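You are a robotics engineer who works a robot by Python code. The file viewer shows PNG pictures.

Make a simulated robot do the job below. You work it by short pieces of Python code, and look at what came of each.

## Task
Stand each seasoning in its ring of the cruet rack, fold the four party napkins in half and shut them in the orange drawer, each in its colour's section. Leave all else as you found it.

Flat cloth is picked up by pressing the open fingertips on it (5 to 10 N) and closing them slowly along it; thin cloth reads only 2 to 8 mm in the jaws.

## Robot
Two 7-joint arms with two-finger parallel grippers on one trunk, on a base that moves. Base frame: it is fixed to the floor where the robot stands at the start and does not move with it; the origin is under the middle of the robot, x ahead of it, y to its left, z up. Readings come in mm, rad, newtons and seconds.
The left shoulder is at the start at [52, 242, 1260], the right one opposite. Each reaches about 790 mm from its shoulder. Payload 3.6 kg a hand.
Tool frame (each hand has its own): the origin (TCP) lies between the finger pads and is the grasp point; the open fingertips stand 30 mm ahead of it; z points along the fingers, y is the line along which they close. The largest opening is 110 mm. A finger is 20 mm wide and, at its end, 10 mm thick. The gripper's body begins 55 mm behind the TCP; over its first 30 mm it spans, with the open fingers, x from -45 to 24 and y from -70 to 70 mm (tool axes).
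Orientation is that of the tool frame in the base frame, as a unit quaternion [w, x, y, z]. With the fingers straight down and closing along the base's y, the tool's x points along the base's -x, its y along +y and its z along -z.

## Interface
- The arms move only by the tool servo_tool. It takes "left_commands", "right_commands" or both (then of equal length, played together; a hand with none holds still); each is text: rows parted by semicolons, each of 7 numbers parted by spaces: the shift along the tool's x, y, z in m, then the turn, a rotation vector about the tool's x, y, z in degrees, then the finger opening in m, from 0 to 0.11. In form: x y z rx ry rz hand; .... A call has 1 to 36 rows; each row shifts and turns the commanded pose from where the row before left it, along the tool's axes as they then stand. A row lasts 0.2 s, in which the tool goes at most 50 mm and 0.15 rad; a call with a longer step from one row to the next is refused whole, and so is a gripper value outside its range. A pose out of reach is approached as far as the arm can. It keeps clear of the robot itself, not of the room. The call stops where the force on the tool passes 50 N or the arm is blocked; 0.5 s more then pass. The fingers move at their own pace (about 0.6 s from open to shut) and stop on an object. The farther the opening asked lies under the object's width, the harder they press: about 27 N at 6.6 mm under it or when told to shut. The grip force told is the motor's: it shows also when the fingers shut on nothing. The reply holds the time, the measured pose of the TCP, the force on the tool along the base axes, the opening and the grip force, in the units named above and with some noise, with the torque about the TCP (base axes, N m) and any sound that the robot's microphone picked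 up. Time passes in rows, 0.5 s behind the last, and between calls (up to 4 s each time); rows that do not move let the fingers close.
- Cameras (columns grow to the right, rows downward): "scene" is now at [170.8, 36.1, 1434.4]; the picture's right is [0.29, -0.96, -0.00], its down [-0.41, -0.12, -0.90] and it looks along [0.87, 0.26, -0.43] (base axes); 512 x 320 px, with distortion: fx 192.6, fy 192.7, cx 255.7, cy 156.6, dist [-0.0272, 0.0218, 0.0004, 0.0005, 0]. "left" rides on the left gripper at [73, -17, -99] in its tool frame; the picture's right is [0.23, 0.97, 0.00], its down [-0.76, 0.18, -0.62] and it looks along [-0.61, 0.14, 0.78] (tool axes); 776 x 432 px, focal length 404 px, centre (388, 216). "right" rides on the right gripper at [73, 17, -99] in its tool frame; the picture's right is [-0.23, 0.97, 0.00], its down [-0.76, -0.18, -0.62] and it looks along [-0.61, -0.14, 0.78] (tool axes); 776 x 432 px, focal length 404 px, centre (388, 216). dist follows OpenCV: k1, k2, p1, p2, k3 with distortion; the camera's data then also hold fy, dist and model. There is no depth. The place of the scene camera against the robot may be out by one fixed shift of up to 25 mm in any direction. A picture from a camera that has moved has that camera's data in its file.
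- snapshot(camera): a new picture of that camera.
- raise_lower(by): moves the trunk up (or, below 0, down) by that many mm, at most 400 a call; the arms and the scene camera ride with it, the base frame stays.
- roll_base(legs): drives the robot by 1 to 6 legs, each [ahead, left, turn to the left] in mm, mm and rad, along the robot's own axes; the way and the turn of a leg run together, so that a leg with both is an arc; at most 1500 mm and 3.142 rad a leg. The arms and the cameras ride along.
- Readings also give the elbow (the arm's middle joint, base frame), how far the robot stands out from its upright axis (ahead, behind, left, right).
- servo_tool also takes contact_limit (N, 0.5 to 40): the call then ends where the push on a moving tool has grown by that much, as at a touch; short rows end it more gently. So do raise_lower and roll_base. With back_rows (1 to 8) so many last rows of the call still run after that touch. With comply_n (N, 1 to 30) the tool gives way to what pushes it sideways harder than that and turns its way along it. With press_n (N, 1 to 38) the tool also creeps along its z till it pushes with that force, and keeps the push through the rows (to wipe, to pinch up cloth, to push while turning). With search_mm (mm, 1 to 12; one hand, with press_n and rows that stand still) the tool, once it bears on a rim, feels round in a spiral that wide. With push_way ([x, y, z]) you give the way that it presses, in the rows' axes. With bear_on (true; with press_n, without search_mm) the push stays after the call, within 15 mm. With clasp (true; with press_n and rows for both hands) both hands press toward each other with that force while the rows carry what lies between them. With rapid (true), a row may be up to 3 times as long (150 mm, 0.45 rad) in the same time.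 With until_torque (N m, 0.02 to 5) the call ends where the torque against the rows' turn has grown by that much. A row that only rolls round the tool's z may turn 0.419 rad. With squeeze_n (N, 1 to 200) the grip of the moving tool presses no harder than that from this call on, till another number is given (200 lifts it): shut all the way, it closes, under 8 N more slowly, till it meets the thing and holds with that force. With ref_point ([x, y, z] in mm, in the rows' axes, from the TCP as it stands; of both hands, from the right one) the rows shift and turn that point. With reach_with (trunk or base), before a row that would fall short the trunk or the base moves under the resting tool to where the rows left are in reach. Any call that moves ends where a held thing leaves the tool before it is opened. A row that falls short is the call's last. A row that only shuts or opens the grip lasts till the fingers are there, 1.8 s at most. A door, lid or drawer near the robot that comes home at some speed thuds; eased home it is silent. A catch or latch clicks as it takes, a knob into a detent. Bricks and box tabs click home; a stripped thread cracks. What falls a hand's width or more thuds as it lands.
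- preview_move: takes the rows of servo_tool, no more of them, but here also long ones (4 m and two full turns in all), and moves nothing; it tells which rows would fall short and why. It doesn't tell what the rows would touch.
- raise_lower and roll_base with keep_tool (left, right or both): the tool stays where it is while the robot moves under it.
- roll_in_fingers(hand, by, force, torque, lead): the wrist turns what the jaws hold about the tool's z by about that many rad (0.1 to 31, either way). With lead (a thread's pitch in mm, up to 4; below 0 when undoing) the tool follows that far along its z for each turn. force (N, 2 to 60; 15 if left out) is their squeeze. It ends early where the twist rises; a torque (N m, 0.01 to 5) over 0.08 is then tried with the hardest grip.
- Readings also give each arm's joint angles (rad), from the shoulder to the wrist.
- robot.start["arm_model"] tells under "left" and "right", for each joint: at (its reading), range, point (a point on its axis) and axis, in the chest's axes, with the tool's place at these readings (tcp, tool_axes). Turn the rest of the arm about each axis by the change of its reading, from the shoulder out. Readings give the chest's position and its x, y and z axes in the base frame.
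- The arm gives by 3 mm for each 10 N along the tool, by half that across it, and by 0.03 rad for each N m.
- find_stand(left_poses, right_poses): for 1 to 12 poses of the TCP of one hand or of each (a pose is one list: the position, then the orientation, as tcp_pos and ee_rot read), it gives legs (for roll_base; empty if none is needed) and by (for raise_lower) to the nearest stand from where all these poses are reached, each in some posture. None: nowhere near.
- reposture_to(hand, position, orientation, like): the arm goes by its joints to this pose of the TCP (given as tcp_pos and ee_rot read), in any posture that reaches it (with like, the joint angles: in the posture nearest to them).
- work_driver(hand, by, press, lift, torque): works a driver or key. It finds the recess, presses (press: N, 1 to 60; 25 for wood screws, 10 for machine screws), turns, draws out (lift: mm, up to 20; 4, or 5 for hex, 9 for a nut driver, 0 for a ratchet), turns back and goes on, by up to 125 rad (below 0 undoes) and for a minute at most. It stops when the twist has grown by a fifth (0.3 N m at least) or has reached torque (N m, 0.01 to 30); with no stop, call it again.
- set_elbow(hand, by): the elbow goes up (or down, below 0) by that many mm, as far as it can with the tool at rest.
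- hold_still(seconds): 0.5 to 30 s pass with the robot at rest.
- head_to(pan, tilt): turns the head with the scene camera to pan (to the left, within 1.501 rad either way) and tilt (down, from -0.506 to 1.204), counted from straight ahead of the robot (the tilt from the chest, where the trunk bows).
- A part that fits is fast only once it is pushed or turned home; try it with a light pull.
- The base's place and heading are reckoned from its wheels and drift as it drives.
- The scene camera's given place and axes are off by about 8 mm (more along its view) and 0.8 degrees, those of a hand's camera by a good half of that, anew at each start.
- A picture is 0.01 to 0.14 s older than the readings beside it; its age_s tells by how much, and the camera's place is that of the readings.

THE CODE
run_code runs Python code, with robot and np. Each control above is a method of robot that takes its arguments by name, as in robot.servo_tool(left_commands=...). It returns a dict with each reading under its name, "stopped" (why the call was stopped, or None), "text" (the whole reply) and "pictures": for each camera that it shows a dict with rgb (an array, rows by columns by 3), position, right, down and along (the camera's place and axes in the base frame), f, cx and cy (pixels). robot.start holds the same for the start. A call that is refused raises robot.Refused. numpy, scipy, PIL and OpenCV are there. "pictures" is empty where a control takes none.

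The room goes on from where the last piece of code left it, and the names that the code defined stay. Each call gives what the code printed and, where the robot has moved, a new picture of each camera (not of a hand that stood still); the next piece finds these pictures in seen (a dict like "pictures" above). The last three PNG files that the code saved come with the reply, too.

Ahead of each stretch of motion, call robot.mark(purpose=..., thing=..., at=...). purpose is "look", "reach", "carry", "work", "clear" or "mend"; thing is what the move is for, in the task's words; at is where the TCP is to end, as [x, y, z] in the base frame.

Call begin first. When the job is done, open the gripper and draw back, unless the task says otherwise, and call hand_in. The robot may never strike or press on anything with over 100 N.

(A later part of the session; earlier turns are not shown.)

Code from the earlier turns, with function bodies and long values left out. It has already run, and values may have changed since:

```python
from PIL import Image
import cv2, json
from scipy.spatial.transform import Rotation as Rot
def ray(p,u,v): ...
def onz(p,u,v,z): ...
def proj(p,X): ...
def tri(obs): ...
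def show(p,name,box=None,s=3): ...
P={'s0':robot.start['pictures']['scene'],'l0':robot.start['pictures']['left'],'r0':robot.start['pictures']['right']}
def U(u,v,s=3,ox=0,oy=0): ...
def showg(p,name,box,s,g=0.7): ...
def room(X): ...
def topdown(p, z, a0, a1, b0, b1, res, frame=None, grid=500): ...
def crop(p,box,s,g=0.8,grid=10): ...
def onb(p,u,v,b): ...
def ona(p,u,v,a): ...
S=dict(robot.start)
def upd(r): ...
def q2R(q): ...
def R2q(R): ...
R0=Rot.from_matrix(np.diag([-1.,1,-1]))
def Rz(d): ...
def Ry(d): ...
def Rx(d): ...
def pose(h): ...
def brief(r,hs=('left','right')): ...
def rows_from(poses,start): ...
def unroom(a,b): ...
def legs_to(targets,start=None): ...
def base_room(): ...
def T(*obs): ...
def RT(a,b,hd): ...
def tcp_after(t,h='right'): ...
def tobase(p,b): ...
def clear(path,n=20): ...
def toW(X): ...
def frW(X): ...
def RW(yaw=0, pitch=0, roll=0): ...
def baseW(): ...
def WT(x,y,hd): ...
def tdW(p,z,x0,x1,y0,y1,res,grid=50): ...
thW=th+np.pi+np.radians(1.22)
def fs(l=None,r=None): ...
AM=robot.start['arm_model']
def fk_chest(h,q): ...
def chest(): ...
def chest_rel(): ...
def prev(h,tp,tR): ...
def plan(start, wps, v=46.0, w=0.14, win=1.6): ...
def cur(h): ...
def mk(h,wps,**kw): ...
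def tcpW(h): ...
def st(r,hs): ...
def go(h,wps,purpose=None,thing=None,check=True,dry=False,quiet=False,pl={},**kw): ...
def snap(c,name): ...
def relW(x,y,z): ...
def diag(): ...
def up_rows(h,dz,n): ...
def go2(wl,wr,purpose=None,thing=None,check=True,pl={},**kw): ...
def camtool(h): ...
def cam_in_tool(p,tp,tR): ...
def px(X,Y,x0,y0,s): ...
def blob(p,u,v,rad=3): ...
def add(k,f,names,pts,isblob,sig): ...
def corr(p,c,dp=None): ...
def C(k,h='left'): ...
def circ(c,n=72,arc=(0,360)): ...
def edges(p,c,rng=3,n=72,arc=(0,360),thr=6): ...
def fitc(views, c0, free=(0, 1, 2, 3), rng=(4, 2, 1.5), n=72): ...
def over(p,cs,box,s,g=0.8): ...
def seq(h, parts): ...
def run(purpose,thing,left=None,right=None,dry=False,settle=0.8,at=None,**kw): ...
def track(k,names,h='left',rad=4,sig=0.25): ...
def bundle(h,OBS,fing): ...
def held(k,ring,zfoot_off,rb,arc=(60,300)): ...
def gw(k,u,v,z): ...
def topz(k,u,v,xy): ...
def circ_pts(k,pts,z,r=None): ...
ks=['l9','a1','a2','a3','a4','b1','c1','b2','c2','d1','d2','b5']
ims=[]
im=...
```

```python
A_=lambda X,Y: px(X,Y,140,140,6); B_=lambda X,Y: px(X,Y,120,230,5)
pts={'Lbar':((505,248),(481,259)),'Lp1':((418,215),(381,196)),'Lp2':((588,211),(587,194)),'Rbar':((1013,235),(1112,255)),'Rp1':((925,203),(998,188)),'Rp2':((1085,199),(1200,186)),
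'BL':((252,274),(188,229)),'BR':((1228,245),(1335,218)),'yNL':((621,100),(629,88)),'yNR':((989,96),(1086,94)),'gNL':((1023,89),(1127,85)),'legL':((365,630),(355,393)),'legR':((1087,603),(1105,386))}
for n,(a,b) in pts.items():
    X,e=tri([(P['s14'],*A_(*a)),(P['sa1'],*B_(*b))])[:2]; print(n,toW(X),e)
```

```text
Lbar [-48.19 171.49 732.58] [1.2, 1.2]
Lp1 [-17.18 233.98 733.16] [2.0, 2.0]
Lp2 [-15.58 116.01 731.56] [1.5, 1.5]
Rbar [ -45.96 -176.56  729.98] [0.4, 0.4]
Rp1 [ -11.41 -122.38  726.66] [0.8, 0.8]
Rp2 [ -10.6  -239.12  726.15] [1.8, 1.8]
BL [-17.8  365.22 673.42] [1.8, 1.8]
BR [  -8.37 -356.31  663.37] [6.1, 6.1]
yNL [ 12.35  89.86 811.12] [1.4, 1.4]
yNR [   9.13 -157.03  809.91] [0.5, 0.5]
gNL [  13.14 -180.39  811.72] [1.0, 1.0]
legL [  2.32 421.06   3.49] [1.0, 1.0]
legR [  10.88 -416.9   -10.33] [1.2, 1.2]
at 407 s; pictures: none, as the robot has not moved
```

```python
def chest_nom(bx,by,hd,cz):
    # chest pose in W for a level base; cz = chest height as read
    pit=np.radians(12.4+(1062-cz)*7.3/142.5); x=366*np.sin(pit)
    A=(Rz(hd)*Ry(np.degrees(pit))).as_matrix(); c=np.array([bx,by,cz])+Rz(hd).apply([x,0,0]); return c,A
def fkJ(h,q):
    m=AM[h]; R=np.eye(3); t=np.zeros(3); pts=[]; axs=[]
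    for i in range(7):
        ax=np.array(m['axis'][i]); ax=ax/np.linalg.norm(ax); pt=np.array(m['point'][i])
        pts.append(R@pt+t); axs.append(R@ax)
        Ri=Rot.from_rotvec(ax*(q[i]-m['at'][i])).as_matrix()
        t=R@(pt-Ri@pt)+t; R=R@Ri
    p=R@np.array(m['tcp'])+t; Rt=R@np.array(m['tool_axes']).T
    J=np.array([np.r_[np.cross(a,p-o),a*250] for a,o in zip(axs,pts)]).T
    return p,Rt,np.array(pts),J
def ik(h,q,pW,RWm,ch,it=40):
    c,A=ch; p=A.T@(np.array(pW,float)-c); Rm=A.T@RWm; rg=np.array(AM[h]['range']); q=np.array(q,float); mid=rg.mean(1); hw=(rg[:,1]-rg[:,0])/2
    for k in range(it):
        p0,R0_,pts,J=fkJ(h,q); e=np.r_[p-p0,250*Rot.from_matrix(Rm@R0_.T).as_rotvec()]
        u=(q-mid)/hw; Wt=1/(1+30*np.abs(u)**12); Jw=J*Wt
        Jp=(Wt[:,None]*Jw.T)@np.linalg.inv(Jw@Jw.T+25*np.eye(6)); z=-0.12*u**7-0.01*u
        dq=Jp@e+(np.eye(7)-Jp@J)@z*(k<it-6); dq*=min(1,0.25/np.abs(dq).max()); q=np.clip(q+dq,rg[:,0],rg[:,1])
    p0,R0_,pts,J=fkJ(h,q)
    return q,np.linalg.norm(p-p0),np.degrees(Rot.from_matrix(Rm@R0_.T).magnitude()),c+pts@A.T
def RWl(R): return (Rz(-np.degrees(thW))*R).as_matrix()
def RH(p,yaw=-90,hd=0): return Rz(np.degrees(thW)+hd)*Ry(-p)*Rz(yaw)*R0   # tipped forward about W y
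def simpath(h,q,wps,ch,n=6,show=True):
    # wps: [(posW,R)], first = start
    for (a,Ra),(b,Rb) in zip(wps[:-1],wps[1:]):
        om=(Ra.inv()*Rb).as_rotvec(); worst=0
        for s in np.linspace(0,1,n+1)[1:]:
            q,ep,er,pts=ik(h,q,np.array(a)+s*(np.array(b)-a),RWl(Ra*Rot.from_rotvec(s*om)),ch,16); worst=max(worst,ep)
        if show: print(h,np.array(b),'q',q,'err %.1f %.1f worst %.1f'%(ep,er,worst),'elbow',pts[3].round(0),'wrist',pts[5].round(0))
    return q
ch=chest_nom(-490,-42,0,1062)
q=np.array(S['left_joint angles']); p0,R0_,_,_=fkJ('left',q); pa=ch[0]+ch[1]@p0; Ra=Rz(np.degrees(thW))*Rot.from_matrix(ch[1]@R0_)
print(pa)
ql=simpath('left',q,[(pa,Ra),([-170,250,900],RH(45)),([-150,175,710],RH(90)),([-55,175,710],RH(90)),([-200,175,710],RH(90)),([-355,175,710],RH(90)),([-400,185,710],RH(90)),([-380,185,860],RH(50)),([-100,100,900],RH(0)),([155,65,820],RH(0))],ch)
print()
ql=simpath('left',q,[(pa,Ra),([-170,250,900],RH(45)),([-130,175,750],RH(65)),([-53,175,716],RH(65)),([-200,175,716],RH(65)),([-353,175,716],RH(50)),([-390,185,750],RH(50)),([-370,185,860],RH(30)),([-100,100,900],RH(0)),([155,65,820],RH(0))],ch)
```

```text
[-177.58  417.88 1025.91]
left [-170  250  900] q [ 1.71  2.12 -1.66  2.51  1.18 -1.13 -0.29] err 194.9 20.3 worst 194.9 elbow [-530.  482. 1065.] wrist [-255.  397. 1028.]
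left [-150  175  710] q [ 0.35  0.91 -1.56  2.09 -0.87 -1.82  0.96] err 0.0 0.0 worst 210.8 elbow [-363.  429.  847.] wrist [-340.  175.  710.]
left [-55 175 710] q [ 0.37  0.85 -1.26  1.98 -0.88 -1.46  0.79] err 0.0 0.0 worst 0.0 elbow [-349.  415.  834.] wrist [-245.  175.  710.]
left [-200  175  710] q [-0.07  0.89 -1.22  2.1  -1.17 -1.64  0.89] err 0.0 0.0 worst 0.0 elbow [-445.  425.  846.] wrist [-390.  175.  710.]
left [-355  175  710] q [-0.47  0.84 -1.23  1.97 -1.43 -1.92  1.13] err 0.0 0.0 worst 0.0 elbow [-530.  413.  874.] wrist [-545.  175.  710.]
left [-400  185  710] q [-0.56  0.83 -1.23  1.88 -1.45 -2.04  1.26] err 0.0 0.0 worst 0.0 elbow [-549.  411.  887.] wrist [-590.  185.  710.]
left [-380  185  860] q [-0.61  1.18 -1.79  2.51 -1.26 -2.04  0.68] err 77.9 12.8 worst 77.9 elbow [-504.  477.  963.] wrist [-599.  205.  931.]
left [-100  100  900] q [ 0.75 -0.4   0.09  2.35 -0.15 -2.86 -1.17] err 191.0 41.4 worst 191.4 elbow [-220.   80.  826.] wrist [-109.  171. 1077.]
left [155  65 820] q [ 1.4   0.07 -0.81  0.9   1.63 -2.3  -0.16] err 0.0 0.0 worst 204.8 elbow [-95. 201. 958.] wrist [ 155.   65. 1010.]

left [-170  250  900] q [ 1.71  2.12 -1.66  2.51  1.18 -1.13 -0.29] err 194.9 20.3 worst 194.9 elbow [-530.  482. 1065.] wrist [-255.  397. 1028.]
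left [-130  175  750] q [ 0.67  1.05 -1.66  2.5  -0.18 -1.82  0.69] err 0.0 0.0 worst 207.9 elbow [-316.  457.  896.] wrist [-302.  175.  830.]
left [-53 175 716] q [ 0.58  0.96 -1.33  2.25 -0.18 -1.48  0.48] err 0.0 0.0 worst 0.0 elbow [-315.  440.  872.] wrist [-225.  175.  796.]
left [-200  175  716] q [ 0.06  1.02 -1.32  2.43 -0.6  -1.64  0.58] err 0.0 0.0 worst 0.0 elbow [-414.  451.  872.] wrist [-372.  175.  796.]
left [-353  175  716] q [-0.34  1.05 -1.46  2.5  -0.78 -1.79  0.67] err 0.0 0.0 worst 0.0 elbow [-484.  457.  904.] wrist [-499.  175.  838.]
left [-390  185  750] q [-0.45  1.11 -1.56  2.51 -0.93 -1.89  0.75] err 6.3 1.0 worst 6.3 elbow [-495.  466.  928.] wrist [-540.  186.  867.]
left [-370  185  860] q [-0.6   1.35 -1.86  2.51 -1.06 -2.    0.68] err 144.5 23.9 worst 144.5 elbow [-467.  498. 1000.] wrist [-602.  248.  947.]
left [-100  100  900] q [-0.92  2.46  1.21  2.26  2.25 -1.56  0.37] err 0.0 0.0 worst 347.6 elbow [-154.  376. 1159.] wrist [-100.  100. 1090.]
left [155  65 820] q [-1.15  2.57  1.19  1.26  2.2  -1.45 -0.29] err 134.4 15.7 worst 134.4 elbow [-120.  347. 1103.] wrist [ 127.  203. 1054.]
at 407 s; pictures: none, as the robot has not moved
```

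```python
p=P['n0']
for nm,(u,v),z in[('foot',(1290/3,770/3),-30),('foot2',(1115/3,585/3),0)]: print(nm,toW(onz(p,u,v,z)))
print(toW(tri([(P['n0'],1190/3,296/3),(P['s14'],(1545-768*0)/1.5*0+ (622)/1.5,(1095-960)/1.5)])[0]))
ch=chest_nom(-495,-320,0,1062)
q=np.array(S['left_joint angles']); p0,R0_,_,_=fkJ('left',q); pa=ch[0]+ch[1]@p0; Ra=Rz(np.degrees(thW))*Rot.from_matrix(ch[1]@R0_)
print(pa)
ql=simpath('left',q,[(pa-[0,0,57],Ra),([-150,185,870],RH(45)),([-140,165,767],RH(90)),([-140,165,710],RH(90)),([-55,165,710],RH(90)),([-200,165,710],RH(90)),([-355,165,710],RH(90)),([-400,175,710],RH(90)),([-370,200,850],RH(70)),([-200,160,920],RH(20)),([-20,-50,950],RH(0)),([155,-215,820],RH(0))],ch)
print()
c0,A0=chest(); chn=(toW(c0),Rz(-np.degrees(thW)).as_matrix()@A0)
qr=simpath('right',S['right_joint angles'],[(tcpW('right'),pose('right')[1]),([-130,-480,900],RW(-100)),([57,-254,1010],RW(-113.8))],chn)
qr=simpath('right',qr,[([-95,-450,950],RW(-90)),([-95,-450,890],RW(-90)),([155,-425,820],RW(-90)),([100,-425,1010],RW(-90))],ch)
show(P['s14'],'a.png',(330,80,512,280),5)
```

```text
foot [  -86.32 -1179.31   -30.  ]
foot2 [  367.05 -1204.61     0.  ]
[ 213.07 -642.56  971.7 ]
[-182.58  139.88 1025.91]
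left [-150  185  870] q [ 1.73  2.24 -1.76  2.33  1.49 -0.7  -1.22] err 0.0 0.0 worst 0.0 elbow [-568.  185. 1062.] wrist [-284.  185. 1004.]
left [-140  165  767] q [ 2.43  2.57 -2.57  1.96  0.04  0.42 -1.09] err 36.2 3.7 worst 36.2 elbow [-585.  105.  887.] wrist [-324.  186.  792.]
left [-140  165  710] q [ 2.54  2.57 -2.57  1.8  -0.16  0.55 -1.04] err 87.0 8.6 worst 87.0 elbow [-565.  105.  867.] wrist [-316.  217.  770.]
left [-55 165 710] q [ 2.83  2.57 -2.57  1.72 -0.61  0.43 -0.61] err 115.2 10.4 worst 115.2 elbow [-504.  105.  827.] wrist [-246.  230.  788.]
left [-200  165  710] q [ 2.35  2.57 -2.57  1.82  0.    0.7  -1.26] err 77.9 8.3 worst 105.5 elbow [-598.  105.  902.] wrist [-368.  213.  763.]
left [-355  165  710] q [ 2.01  2.57 -2.57  1.71 -0.01  1.23 -1.54] err 92.7 11.6 worst 92.7 elbow [-639.  105.  978.] wrist [-492.  231.  763.]
left [-400  175  710] q [ 1.98  2.57 -2.57  1.6  -0.1   1.41 -1.57] err 98.0 12.5 worst 98.0 elbow [-641.  105.  986.] wrist [-528.  248.  761.]
left [-370  200  850] q [ 0.24  2.02 -2.13  2.11  0.62  2.06 -2.41] err 0.0 0.0 worst 72.9 elbow [-416.  213. 1172.] wrist [-549.  200.  915.]
left [-200  160  920] q [ 1.67  2.18 -1.34  2.39 -1.95  1.51  1.36] err 0.0 0.0 worst 13.5 elbow [-552.  193. 1082.] wrist [-265.  160. 1098.]
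left [-20 -50 950] q [ 2.07  0.99 -1.66  1.94 -2.05  2.03  1.84] err 0.0 0.0 worst 0.0 elbow [-209.  167. 1110.] wrist [ -20.  -50. 1140.]
left [ 155 -215  820] q [ 1.78  0.16 -1.78  0.85 -1.95  1.7   1.73] err 0.0 0.0 worst 0.0 elbow [ -85.  -58. 1051.] wrist [ 155. -215. 1010.]

right [-130 -480  900] q [ 0.38  1.96 -0.23  2.37 -1.79  1.54 -1.58] err 0.0 0.0 worst 0.0 elbow [-407. -525. 1162.] wrist [-130. -480. 1090.]
right [  57 -254 1010] q [-0.95  2.57  1.56  1.98 -1.83  2.01 -0.8 ] err 9.7 1.7 worst 9.7 elbow [-123. -492. 1164.] wrist [  54. -266. 1201.]
right [ -95 -450  890] q [-0.97  2.5   1.23  2.21 -1.84  1.56 -0.54] err 0.0 0.0 worst 0.0 elbow [-147. -726. 1149.] wrist [ -95. -450. 1080.]
right [ 155 -425  820] q [-1.15  2.57  1.19  1.24 -1.77  1.45 -1.13] err 140.1 16.3 worst 140.1 elbow [-125. -709. 1103.] wrist [ 124. -569. 1055.]
right [ 100 -425 1010] q [-1.08  2.57  1.57  1.34 -2.06  2.09 -1.33] err 90.6 10.9 worst 124.8 elbow [-131. -707. 1135.] wrist [  89. -529. 1198.]
at 407 s; pictures: a.png
```

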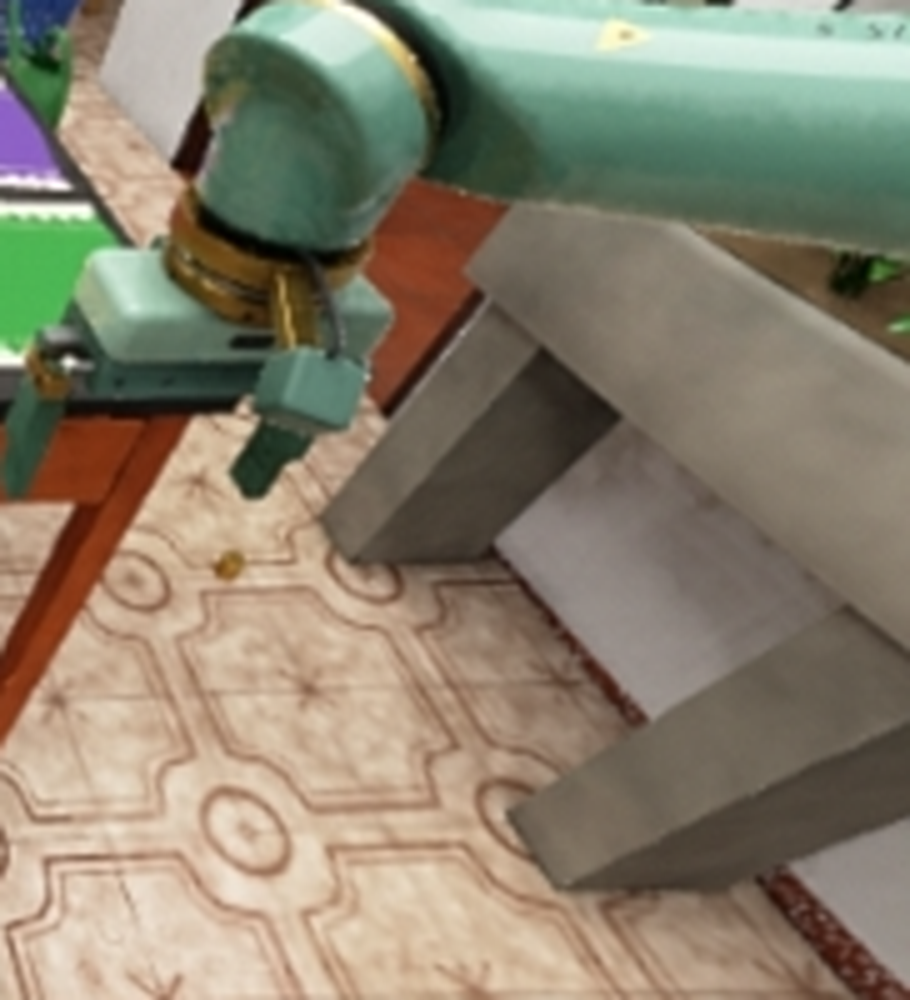

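```python
def fut(h,b,cz=1062):
    ch=chest_nom(*b,cz); p0,R0_,_,_=fkJ(h,np.array(S[h+'_joint angles'])); return ch[0]+ch[1]@p0, Rz(np.degrees(thW))*Rot.from_matrix(ch[1]@R0_)
def pv(h,b,wps,cz=1062):
    pa,Ra=fut(h,b,cz); rows=rows_from([(frW(p),R,50) for p,R in wps],(frW(pa),Ra))
    t=robot.preview_move(**{h+'_commands':';'.join(rows)})['text']; print(h,b,pa.round(0),'->',t)
print(S['right_joint angles'],toW(S['right_elbow']),S['left_joint angles'],toW(S['left_elbow']))
def pull(y): return [([-120,y+20,870],RH(45)),([-140,y,767],RH(90)),([-140,y,710],RH(90)),([-55,y,710],RH(90)),([-200,y,710],RH(90)),([-355,y,710],RH(90)),([-400,y+10,710],RH(90)),([-370,y+35,850],RH(80)),([-200,y,900],RH(30))]
pv('left',(-495,-320,0),pull(160)+[([-20,-50,950],RW(-90)),([155,-215,820],RW(-90)),([100,-215,1010],RW(-90))])
pv('left',(-560,-250,0),pull(160)+[([-20,-50,950],RW(-90))])
pv('left',(-700,-200,0),pull(160)+[([-100,-50,950],RW(-90))])
pv('left',(-700,-42,0),pull(160)+[([-100,50,950],RW(-90))])
pv('right',(-495,-320,0),[([-150,-750,800],RW(-90)),([-50,-550,920],RW(-90)),([-50,-450,950],RW(-90)),([155,-425,820],RW(-90)),([100,-425,1010],RW(-90))])
```

```text
[0.721, 1.953, -1.276, 2.278, -2.114, 0.962, -1.737] [-421.61 -493.66 1197.4 ] [1.173, 1.85, -0.518, 2.103, 2.883, -2.382, 0.501] [  16.2   504.24 1180.5 ]
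left (-495, -320, 0) [-183.  140. 1026.] -> left hand would fall short: row 2, 3, 4, 5, 6, 7, 8, 9, 10, 11, 12 (row 2: joint 3 at its end (1 is at the shoulder); short by 45.0 mm and 0.332 rad; another posture of the arm reaches the last pose; with reach_with the robot looks for a place from which the rows are in reach)
left (-560, -250, 0) [-248.  210. 1026.] -> left hand would fall short: row 9, 10 (row 9: joint 4 at its end (1 is at the shoulder); short by 137.0 mm and 0.663 rad; another posture of the arm reaches the last pose; with reach_with the robot looks for a place from which the rows are in reach)
left (-700, -200, 0) [-388.  260. 1026.] -> left hand would fall short: row 9, 10 (row 9: joint 4 at its end (1 is at the shoulder); short by 169.0 mm and 0.82 rad; another posture of the arm reaches the last pose; with reach_with the robot looks for a place from which the rows are in reach)
left (-700, -42, 0) [-388.  418. 1026.] -> left hand would fall short: row 8, 9, 10 (row 8: joint 4 at its end (1 is at the shoulder); short by 16.0 mm and 0.017 rad; another posture of the arm reaches the last pose; with reach_with the robot looks for a place from which the rows are in reach)
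right (-495, -320, 0) [-242. -802.  746.] -> every row is in reach
at 407 s; pictures: scene
```

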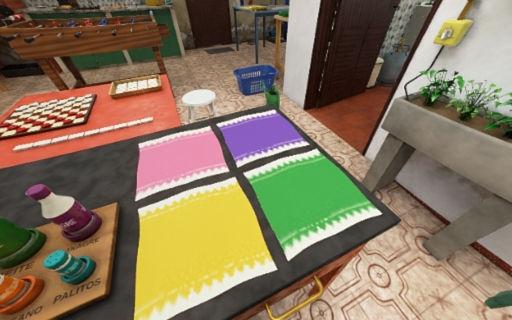

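```python
for b in [(-600,-150,0),(-600,-42,0),(-640,-100,0),(-520,-42,0)]:
    pv('left',b,[([-150,230,900],RH(45)),([-140,165,767],RH(90)),([-140,165,710],RH(90)),([-55,165,710],RH(90)),([-200,165,710],RH(90)),([-355,165,710],RH(90)),([-395,165,710],RH(90)),([-360,165,850],RH(75)),([-200,130,910],RH(35)),([-100,70,1050],RH(0))],1202)
    pv('right',b,[([-380,-600,760],RW(-90)),([-300,-500,920],RW(-90)),([-100,b[1]-110,1050],RW(-90))],1202)
```

```text
left (-600, -150, 0) [-330.  310. 1195.] -> left hand would fall short: row 4 (row 4: the arm is stretched; short by 18.0 mm and 0.0 rad; another posture of the arm reaches the last pose; with reach_with the robot looks for a place from which the rows are in reach)
right (-600, -150, 0) [-354. -632.  911.] -> every row is in reach
left (-600, -42, 0) [-330.  418. 1195.] -> left hand would fall short: row 1, 4 (row 1: joint 4 at its end (1 is at the shoulder); short by 258.0 mm and 0.663 rad; another posture of the arm reaches the last pose; with reach_with the robot looks for a place from which the rows are in reach)
right (-600, -42, 0) [-354. -524.  911.] -> every row is in reach
left (-640, -100, 0) [-370.  360. 1195.] -> left hand would fall short: row 4, 5 (row 4: the arm is stretched; short by 53.0 mm and 0.0 rad; another posture of the arm reaches the last pose; with reach_with the robot looks for a place from which the rows are in reach)
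right (-640, -100, 0) [-394. -582.  911.] -> every row is in reach
left (-520, -42, 0) [-250.  418. 1195.] -> left hand would fall short: row 1, 2, 3, 4, 5, 6, 7, 8, 9, 10 (row 1: joint 4 at its end (1 is at the shoulder); short by 282.0 mm and 0.785 rad; another posture of the arm reaches the last pose; with reach_with the robot looks for a place from which the rows are in reach)
right (-520, -42, 0) [-274. -524.  911.] -> every row is in reach
at 407 s; pictures: scene
```

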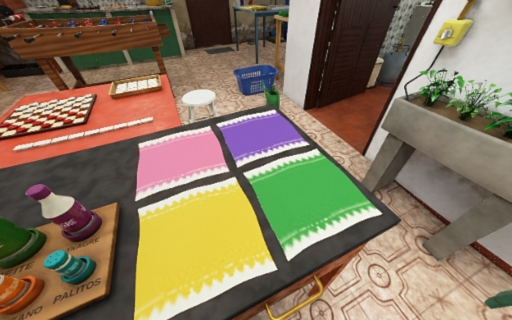

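```python
for b,cz in [((-570,-170,0),1162),((-560,-200,0),1182),((-590,-170,0),1142)]:
    pv('left',b,[([-130,230,900],RH(45)),([-140,165,767],RH(90)),([-140,165,710],RH(90)),([-55,165,710],RH(90)),([-200,165,710],RH(90)),([-355,165,710],RH(90)),([-395,165,710],RH(90)),([-360,175,830],RH(80)),([-200,150,880],RH(40)),([-80,50,1020],RH(0))],cz)
for x in (155,175,195,215):
    pv('left',(-495,-320,0),[([-20,-50,950],RW(-90)),([x,-215,820],RW(-90))])
    pv('right',(-495,-320,0),[([-150,-750,800],RW(-90)),([-50,-550,920],RW(-90)),([x,-425,820],RW(-90))])
```

```text
left (-570, -170, 0) [-288.  290. 1147.] -> every row is in reach
left (-560, -200, 0) [-284.  260. 1171.] -> every row is in reach
left (-590, -170, 0) [-301.  290. 1123.] -> left hand would fall short: row 9, 10 (row 9: joint 4 at its end (1 is at the shoulder); short by 68.0 mm and 0.279 rad; another posture of the arm reaches the last pose; with reach_with the robot looks for a place from which the rows are in reach)
left (-495, -320, 0) [-183.  140. 1026.] -> every row is in reach
right (-495, -320, 0) [-242. -802.  746.] -> every row is in reach
left (-495, -320, 0) [-183.  140. 1026.] -> every row is in reach
right (-495, -320, 0) [-242. -802.  746.] -> every row is in reach
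left (-495, -320, 0) [-183.  140. 1026.] -> left hand would fall short: row 2 (row 2: the arm is stretched; short by 9.0 mm and 0.0 rad; the last pose is in reach with the trunk moved by -150.0 mm; with reach_with the robot looks for a place from which the rows are in reach)
right (-495, -320, 0) [-242. -802.  746.] -> every row is in reach
left (-495, -320, 0) [-183.  140. 1026.] -> left hand would fall short: row 2 (row 2: the arm is stretched; short by 29.0 mm and 0.0 rad; the last pose is in reach with the trunk moved by -50.0 mm; with reach_with the robot looks for a place from which the rows are in reach)
right (-495, -320, 0) [-242. -802.  746.] -> right hand would fall short: row 3 (row 3: the arm is stretched; short by 15.0 mm and 0.0 rad; the last pose is in reach with the trunk moved by -150.0 mm; with reach_with the robot looks for a place from which the rows are in reach)
at 407 s; pictures: scene
```

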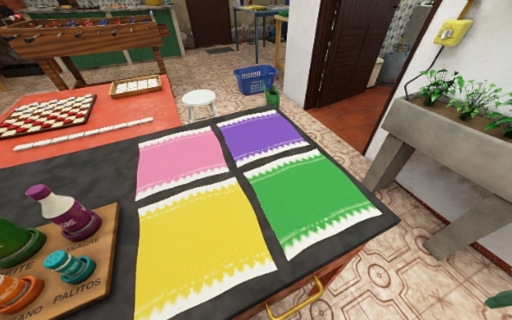

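```python
t=WT(-565,-185,0)
a=tcp_after(t,'left'); a[2]+=110-57
robot.mark(purpose='reach',thing='orange drawer',at=a)
r=upd(robot.raise_lower(by=110)); st(r,['left','right'])
r=upd(robot.roll_base(legs=legs_to([t]))); st(r,['left','right'])
r=upd(robot.hold_still(seconds=0.8)); st(r,['left','right']); diag()
DROP=57.
snap('scene','sf1'); snap('left','f1'); snap('right','rf1')
```

```text
t 408.5 stopped: None baseW [-257.16   26.42  -23.82]
  left W [ 191.86  298.21 1154.1 ] yaw,roll,pitch [-69.88  -0.11   0.03] F [ 0.   -1.14  0.4 ] w 49.9 gf 0.1 
    q [0.44, 2.182, -0.264, 1.986, 2.723, -1.759, -0.063] elbW [ -24.15  472.49 1402.1 ]
  right W [-241.93 -530.87  849.  ] yaw,roll,pitch [-89.82   0.14   1.33] F [ 0.03  0.36 -0.9 ] w 109.9 gf 0.0 
    q [0.232, 1.901, -0.876, 2.196, -2.04, 0.944, -1.682] elbW [-414.01 -497.89 1310.2 ]
t 429.9 stopped: None baseW [-565.51 -189.19    0.36]
  left W [-269.32  246.06 1097.3 ] yaw,roll,pitch [-45.29  -0.59  -0.31] F [-0.06 -0.08  0.1 ] w 49.9 gf 0.0 
    q [0.49, 2.161, -0.326, 2.185, 2.58, -1.628, 0.035] elbW [-546.21  317.62 1394.7 ]
  right W [-317.54 -690.58  792.8 ] yaw,roll,pitch [-65.02  -0.21   1.58] F [-0.09 -0.94  0.3 ] w 109.9 gf 0.0 
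    q [0.171, 1.78, -0.976, 2.035, -2.08, 0.782, -1.691] elbW [-484.15 -736.82 1271.3 ]
t 430.8 stopped: None baseW [-565.37 -189.17    0.36]
  left W [-269.34  246.2  1099.1 ] yaw,roll,pitch [-45.29  -0.59  -0.31] F [-0.32  0.24  0.  ] w 49.9 gf 0.1 
    q [0.49, 2.161, -0.326, 2.185, 2.58, -1.628, 0.035] elbW [-546.21  317.62 1394.7 ]
  right W [-317.24 -690.19  792.9 ] yaw,roll,pitch [-65.02  -0.21   1.58] F [ 0.36 -0.03  0.5 ] w 109.9 gf 0.0 
    q [0.171, 1.78, -0.976, 2.035, -2.08, 0.782, -1.691] elbW [-484.15 -736.82 1271.3 ]
  >> left_mean force: [0.06, 0.01, 0.14]
  >> right_mean force: [0.04, -0.08, -0.07]
left tcpW [-269.34  246.2  1099.1 ] fk [-268.35  246.33 1099.19] elbow read [-546.21  317.62 1394.7 ] fk [-543.61  317.93 1336.43]
right tcpW [-317.24 -690.19  792.9 ] fk [-318.12 -689.07  793.42] elbow read [-484.15 -736.82 1271.3 ] fk [-485.01 -739.59 1214.3 ]
chest (array([  42.65,    0.76, 1174.1 ]), np.float64(6.361434105932048), np.float64(0.1267924070890458)) [-344.0, 419.0]
at 431 s; pictures: scene, right, left
```

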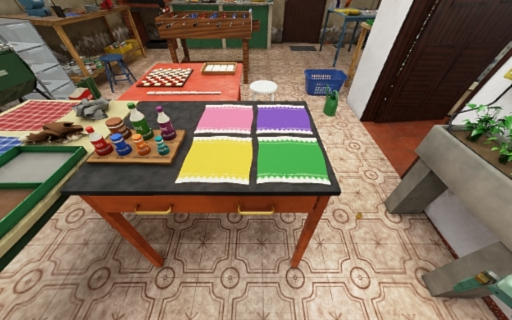

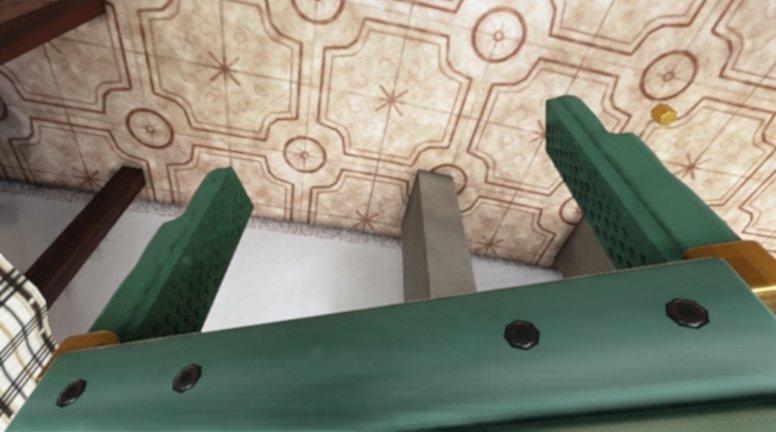

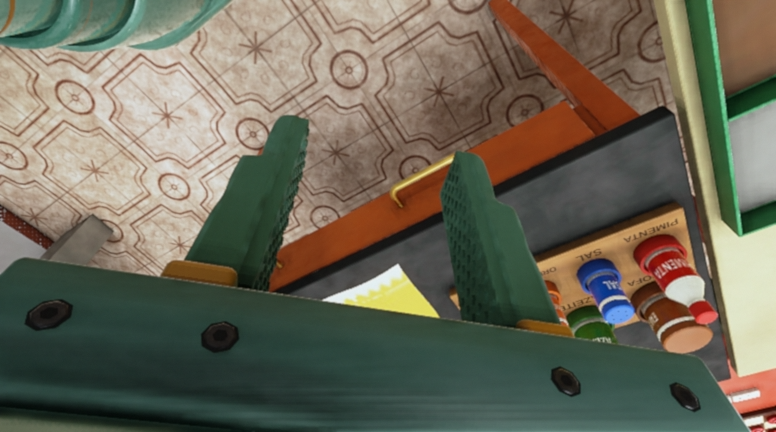

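```python
run('reach','orange drawer handle',left=[('m',[([-150,215,900],RH(48),45),([-150,168,767],RH(90),45)])],dry=True)
pv('left',tuple(baseW()),[([-150,215,900],RH(48)),([-150,168,767],RH(90)),([-150,165,710],RH(90)),([-55,165,710],RH(90)),([-200,165,710],RH(90)),([-355,165,710],RH(90)),([-395,165,710],RH(90)),([-360,175,830],RH(80)),([-200,150,880],RH(40)),([-80,50,1020],RH(0))],1174)
Image.fromarray(crop(P['f1'],(360,120,480,240),8)).save('a.png')
```

```text
15 rows: every row is in reach
left (np.float64(-565.3711712294767), np.float64(-189.1719873154183), np.float64(0.3583541460950528)) [-268.  245. 1098.] -> left hand would fall short: row 9 (row 9: joint 4 at its end (1 is at the shoulder); short by 55.0 mm and 0.227 rad; another posture of the arm reaches the last pose; with reach_with the robot looks for a place from which the rows are in reach)
at 431 s; pictures: scene, a.png
```

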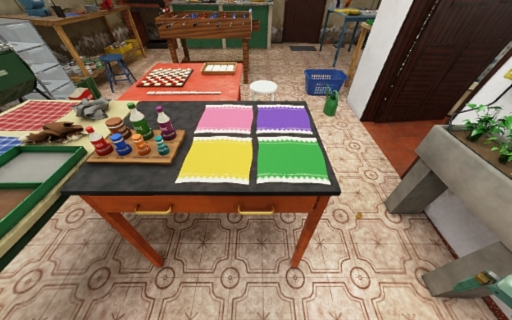

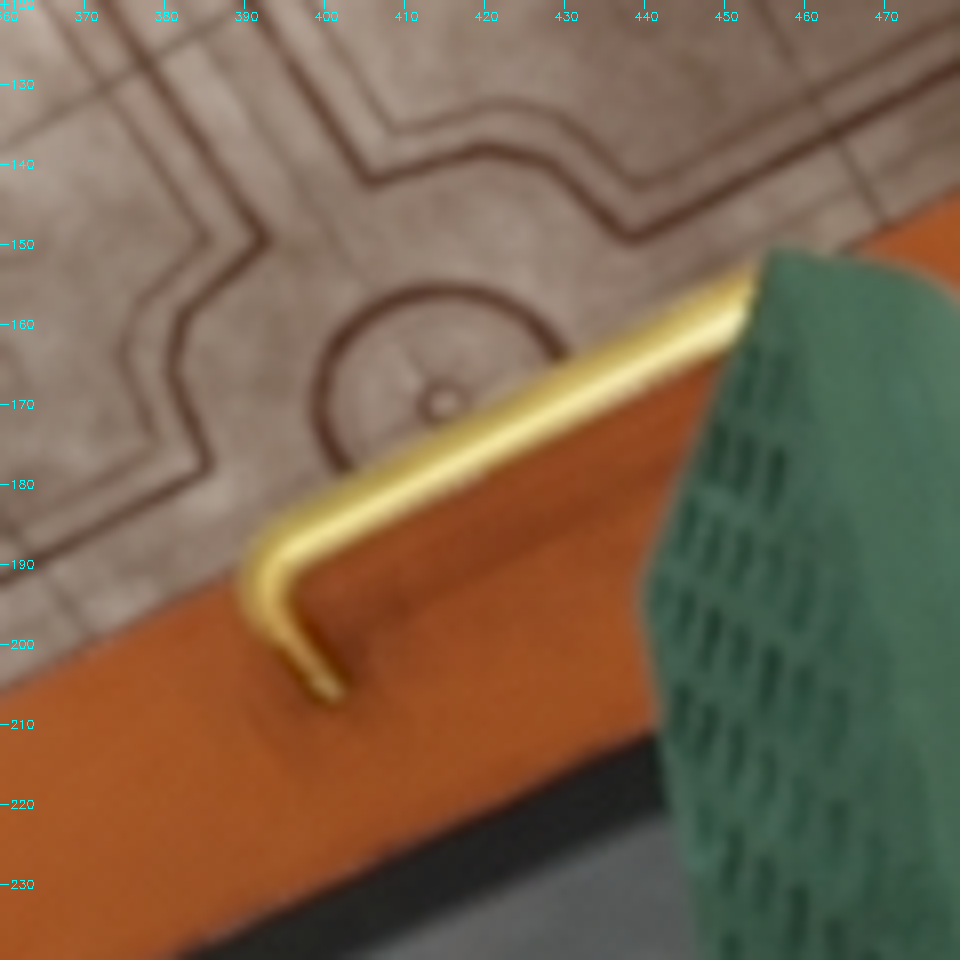

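```python
print(gw('f1',401,206,710),gw('f1',425,171.5,710),gw('f1',666,106,790),gw('f1',398,264,791))
run('reach','orange drawer handle',left=[('m',[([-150,215,900],RH(48),45),([-150,172,767],RH(90),45)])])
snap('left','f2'); print(pose('left')[1].as_quat(), np.degrees((RH(90).inv()*pose('left')[1]).as_rotvec()))
show(P['f2'],'a.png',s=2)
```

```text
[-12.51 117.15 710.  ] [-46.38 176.07 710.  ] [-30.13 447.19 790.  ] [ 18.73  90.96 791.  ]
15 rows, 3.8 s | stopped in row 15 (left hand): the arm was blocked; the commanded pose is now the measured one
t 435.4 stopped: None baseW [-565.45 -189.11    0.36]
  left W [-153.77  138.36  727.8 ] yaw,roll,pitch [ 6.97 85.49 99.74] F [-0.52  0.15  0.4 ] w 45.2 gf 0.0 
    q [0.264, 0.878, -1.267, 1.48, -1.192, -1.323, 1.414] elbW [-465.46  277.54 1012.1 ]
  right W [-321.97 -693.86  740.9 ] yaw,roll,pitch [-65.03  -0.6    2.39] F [-0.36  0.03 -0.3 ] w 109.9 gf 0.1 
    q [0.129, 1.635, -0.988, 1.918, -2.211, 0.775, -1.648] elbW [-482.76 -740.42 1223.2 ]
  >> left_mean force: [0.23, 0.15, 0.12]
  >> right_mean force: [-0.03, -0.13, -0.07]
[ 0.64 -0.3  -0.35  0.62] [-0.66 -2.77 -4.46]
at 435 s; pictures: scene, right, left, a.png
```

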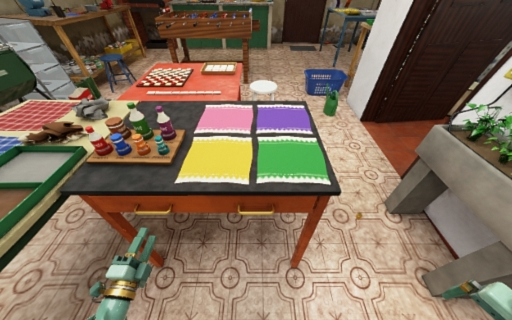

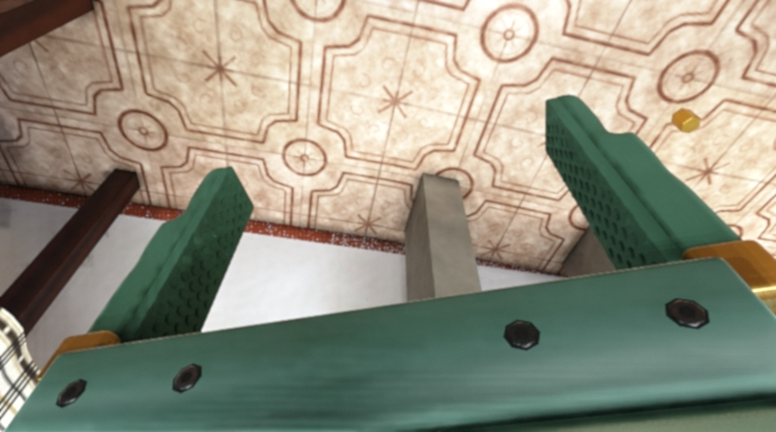

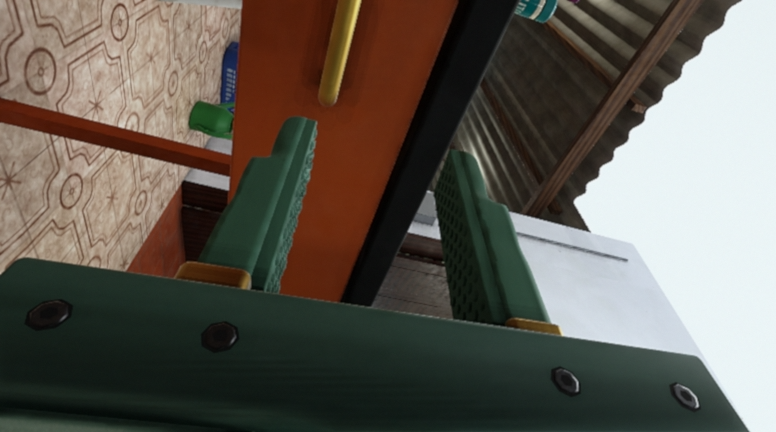

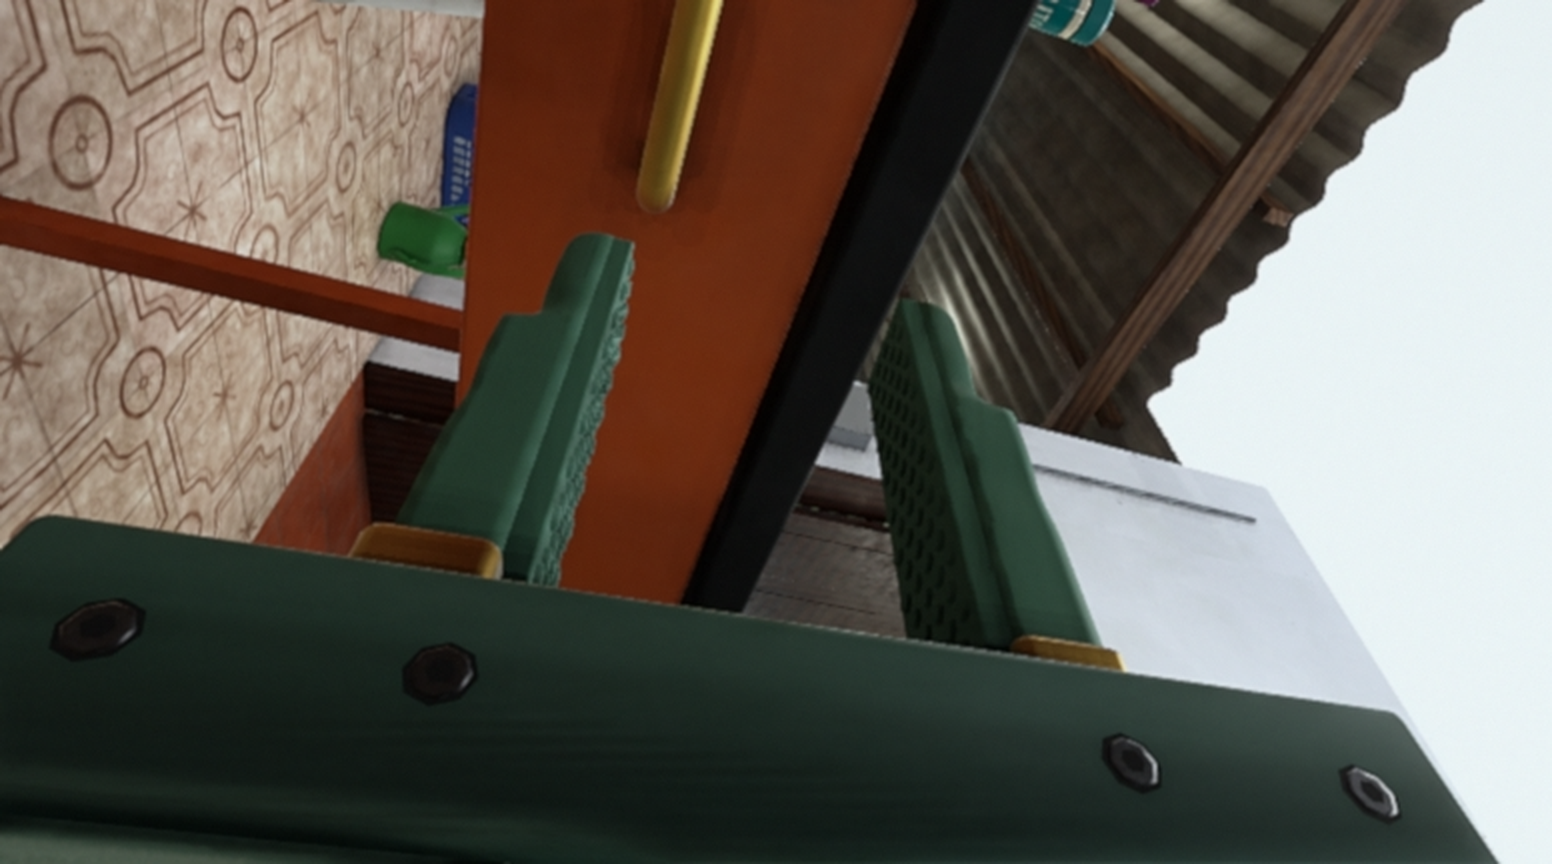

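```python
import re
def probe(h,d):
    v=pose(h)[1].inv().apply(Rz(np.degrees(thW)).apply(d))/1000
    t=robot.preview_move(**{h+'_commands':'%.4f %.4f %.4f 0 0 0 0.045'%tuple(v)})['text']; return t
c0,A0=chest(); sh=toW(c0+A0@np.array(AM['left']['point'][1])); p0,R0_,pts,_=fkJ('left',np.array(S['left_joint angles'])); wr=toW(c0+A0@pts[5])
print(sh,wr,np.linalg.norm(wr-sh))
for d in ([300,0,0],[0,0,-200],[0,450,0],[150,300,100],[400,0,300],[300,-150,0]):
    print(d,round(np.linalg.norm(wr+d-sh),1),probe('left',d)[:170])
Image.fromarray(crop(P['f2'],(290,0,400,120),8,0.6)).save('a.png')
```

```text
[-507.31   52.24 1170.02] [-344.63  145.2   725.18] 482.6904105840302
[300, 0, 0] 648.5 left hand would fall short: row 1 (row 1: the arm is stretched; short by 67.0 mm and 0.0 rad; the last pose is in reach with the trunk moved by -100.0 mm; with reach_with
[0, 0, -200] 671.5 left hand would fall short: row 1 (row 1: the arm is stretched; short by 72.0 mm and 0.0 rad; the last pose is in reach with the trunk moved by -150.0 mm; with reach_with
[0, 450, 0] 720.5 left hand would fall short: row 1 (row 1: the arm is stretched; short by 168.0 mm and 0.0 rad; the last pose is in reach with the trunk moved by -200.0 mm; with reach_wit
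[150, 300, 100] 609.2 left hand would fall short: row 1 (row 1: the arm is stretched; short by 9.0 mm and 0.0 rad; the last pose is in reach with the trunk moved by -100.0 mm; with reach_with 
[400, 0, 300] 588.4 every row is in reach
[300, -150, 0] 644.4 left hand would fall short: row 1 (row 1: the arm is stretched; short by 65.0 mm and 0.0 rad; the last pose is in reach with the trunk moved by -100.0 mm; with reach_with
at 435 s; pictures: scene, a.png
```

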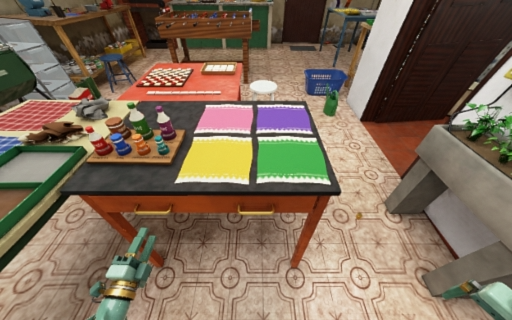

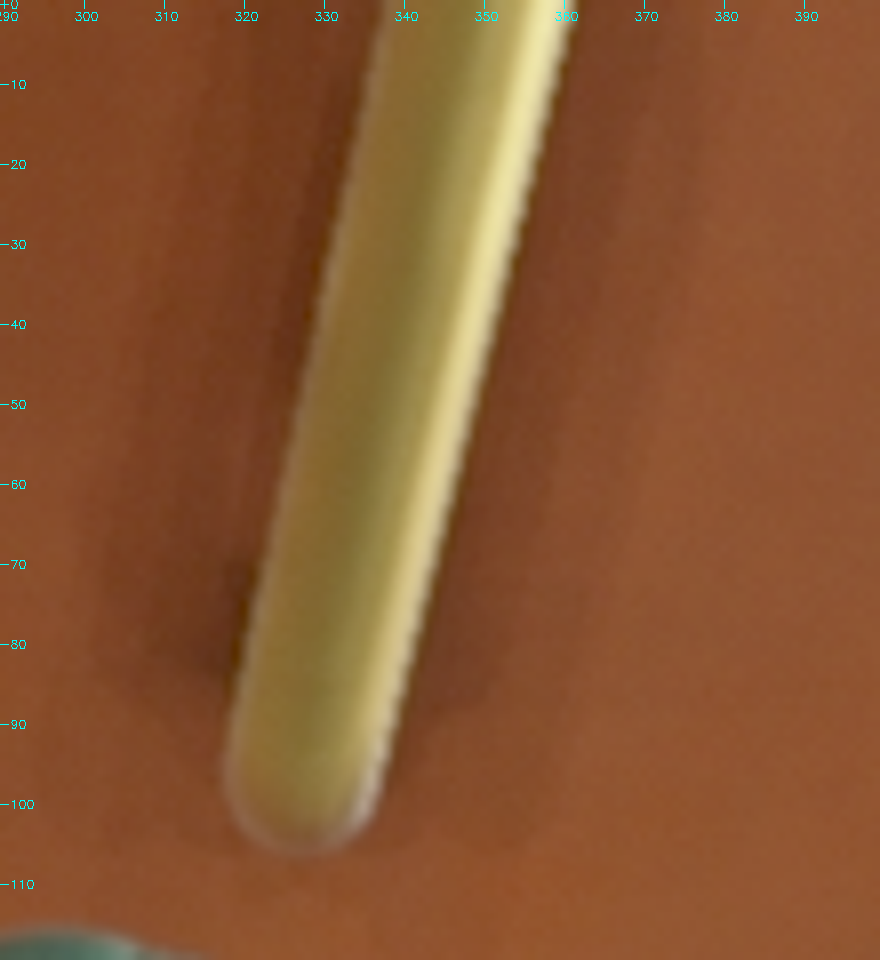

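```python
def rayW(k,u,v,h='left'):
    o,d=ray(C(k,h),u,v); return toW(o),Rz(-np.degrees(thW)).apply(d)
def yline(obs,h='left'):
    A=[];b=[]
    for k,u,v in obs:
        o,d=rayW(k,u,v,h); n=np.array([d[2],-d[0]]); n/=np.linalg.norm(n); A.append(n); b.append(n@o[[0,2]])
    s=np.linalg.lstsq(np.array(A),np.array(b),rcond=None)[0]; ys=[]
    for k,u,v in obs:
        o,d=rayW(k,u,v,h); t=((s-o[[0,2]])@d[[0,2]])/(d[[0,2]]@d[[0,2]]); ys.append((o+t*d)[1])
    return s,np.array(A)@s-b,np.array(ys)
print('bar',yline([('f2',349.2,1),('f2',340.7,40),('f2',331.2,80),('f1',425,171.6),('f1',400,184.8),('f1',450,158.2)]))
print('bar edges',yline([('f2',329,40),('f1',425,171.6)])[0],yline([('f2',352.4,40),('f1',425,171.6)])[0])
print('table top edge',yline([('f2',505,40),('f2',440,165),('f1',440,222),('f1',410,237.5),('f1',600,146)]))
print('drawer bottom edge',yline([('f2',240,30),('f2',231,170),('f1',360,205.5),('f1',385,192.5),('f1',479,144.5)]))
for u,v in[(455,10),(400,135),(343,298)]:
    o,d=rayW('f2',u,v); print('top underside',o+d*(-28-o[0])/d[0],o+d*(-12-o[0])/d[0])
```

```text
bar (array([-43.37, 704.93]), array([-0.24,  0.11,  0.13,  0.08,  0.53, -0.6 ]), array([164.43, 146.75, 126.12, 174.85, 133.59, 214.4 ]))
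bar edges [-40.19 699.63] [-46.4  710.28]
table top edge (array([-15.95, 789.36]), array([ 0.98, -1.  ,  0.03,  1.96, -1.98]), array([165.16,  78.62, 174.4 , 129.14, 376.9 ]))
drawer bottom edge (array([-11.9 , 652.51]), array([-0.75,  0.74,  0.03, -0.2 ,  0.17]), array([124.72,  28.65,  39.76,  88.82, 253.93]))
top underside [-28.   172.78 755.35] [-12.   169.77 759.07]
top underside [-28.    98.68 752.29] [-12.    90.2  755.79]
top underside [-28.   -66.31 757.44] [-12.   -86.95 761.32]
at 435 s; pictures: none, as the robot has not moved
```

```python
L=[('m',[([-105,168,705],RH(90),42,40),([-57,168,705],None,42,30)]),('w',2),('g',0),('w',2),
   ('m',[([-367,168,705],None,0,26)],dict(win=2.5)),('g',42),
   ('m',[([-405,168,708],None,42,40),([-385,185,830],RH(85),42,48),([-250,200,935],RH(60),42,48)])]
nl=len(seq('left',L)[1])
Rr=[('m',[([-250,-600,930],RW(-80),70),([-170,-480,1030],RW(-90),45)])]
nr=len(seq('right',Rr)[1]); Rr=[('w',nl-nr)]+Rr
print(nl,nr)
run('work','orange drawer',left=L,right=Rr,dry=True);
```

```text
35 11
35 rows: left hand would fall short: row 34, 35 (row 34: joint 4 at its end (1 is at the shoulder); short by 36.0 mm and 0.087 rad; the last pose is in reach with the trunk moved by 50.0 mm; with reach_with the robot looks for a place from which the rows are in reach)
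at 435 s; pictures: scene
```

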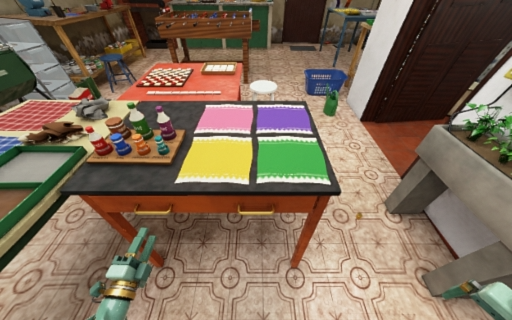

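```python
L=[('m',[([-105,168,705],RH(90),42,40),([-57,168,705],None,42,30)]),('w',2),('g',0),('w',2),
   ('m',[([-367,168,705],None,0,27)],dict(win=2.4)),('g',42),
   ('m',[([-418,168,706],None,42,44),([-385,195,815],RH(88),42,48),([-200,255,905],RH(65),42,48)])]
nl=len(seq('left',L)[1])
Rr=[('m',[([-250,-600,930],RW(-80),70),([-170,-480,1030],RW(-90),45)])]
nr=len(seq('right',Rr)[1]); Rr=[('w',nl-nr)]+Rr
r=run('work','orange drawer',left=L,right=Rr,squeeze_n=15,at=[-367,168,705])
print(r['text'])
snap('scene','sf3'); snap('left','f3'); snap('right','rf3'); show(P['sf3'],'a.png',s=3)
```

```text
35 rows, 9.6 s | stopped in row 35 (left hand): the arm was blocked; the commanded pose is now the measured one
t 445.8 stopped: None baseW [-565.37 -189.17    0.36]
  left W [-203.92  265.9   860.6 ] yaw,roll,pitch [-97.48  64.44  -7.82] F [-0.2 -0.1  0.5] w 41.9 gf 0.1 
    q [-0.192, 1.728, -0.824, 2.155, -0.717, -1.007, 1.131] elbW [-480.19  368.33 1246.4 ]
  right W [-164.28 -477.39  992.1 ] yaw,roll,pitch [-89.93   1.9   -0.29] F [ 0.07 -0.56 -0.6 ] w 45.1 gf 0.0 
    q [1.147, 1.087, -0.894, 2.166, -2.552, 2.325, -1.447] elbW [-349.15 -693.7  1159.9 ]
  >> left_mean force: [-0.04, -0.01, 0.19]
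  >> right_mean force: [0.27, -0.16, -0.11]
time_s: 445.0
left_tcp_pos: [1924.0, -180.3, 860.5]
left_ee_rot: [0.491, 0.749, -0.39, -0.215]
left_contact_force: [-0.2, 0.5, -0.5]
left_ft_torque: [0.0, 0.0, 0.03]
left_grip_width: 41.9
left_grip_force: 0.2
left_joint angles: [-0.192, 1.726, -0.824, 2.155, -0.721, -1.009, 1.131]
left_elbow: [2206.0, -90.3, 1245.0]
right_tcp_pos: [1438.4, 383.3, 992.5]
right_ee_rot: [0.016, 0.898, -0.44, -0.005]
right_contact_force: [-0.5, -0.1, -0.5]
right_ft_torque: [0.0, -0.01, -0.02]
right_grip_width: 45.1
right_grip_force: 0.0
right_joint angles: [1.148, 1.089, -0.894, 2.168, -2.552, 2.327, -1.447]
right_elbow: [1452.0, 667.6, 1159.9]
left joints allow a turn about the tool's z of: [5.061, -1.92]
right joints allow a turn about the tool's z of: [4.712, -1.745]
trunk travel left (down, up): [-343.0, 421.0]
robot x, y, heading: [1931.7, 400.7, -2.477]
stands out: [450.0, 312.0, 621.0, 582.0]
chest position: [1899.3, 373.3, 1171.1]
chest axes: [[-0.7808, -0.6146, -0.1124], [0.6185, -0.7858, -0.0004], [-0.0881, -0.0698, 0.9937]]
head pan, tilt: [0.002, 0.752]
stops so far: 16
stopped in row 35 (left hand): the arm was blocked; the commanded pose is now the measured one
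at 446 s; pictures: scene, right, left, a.png
```

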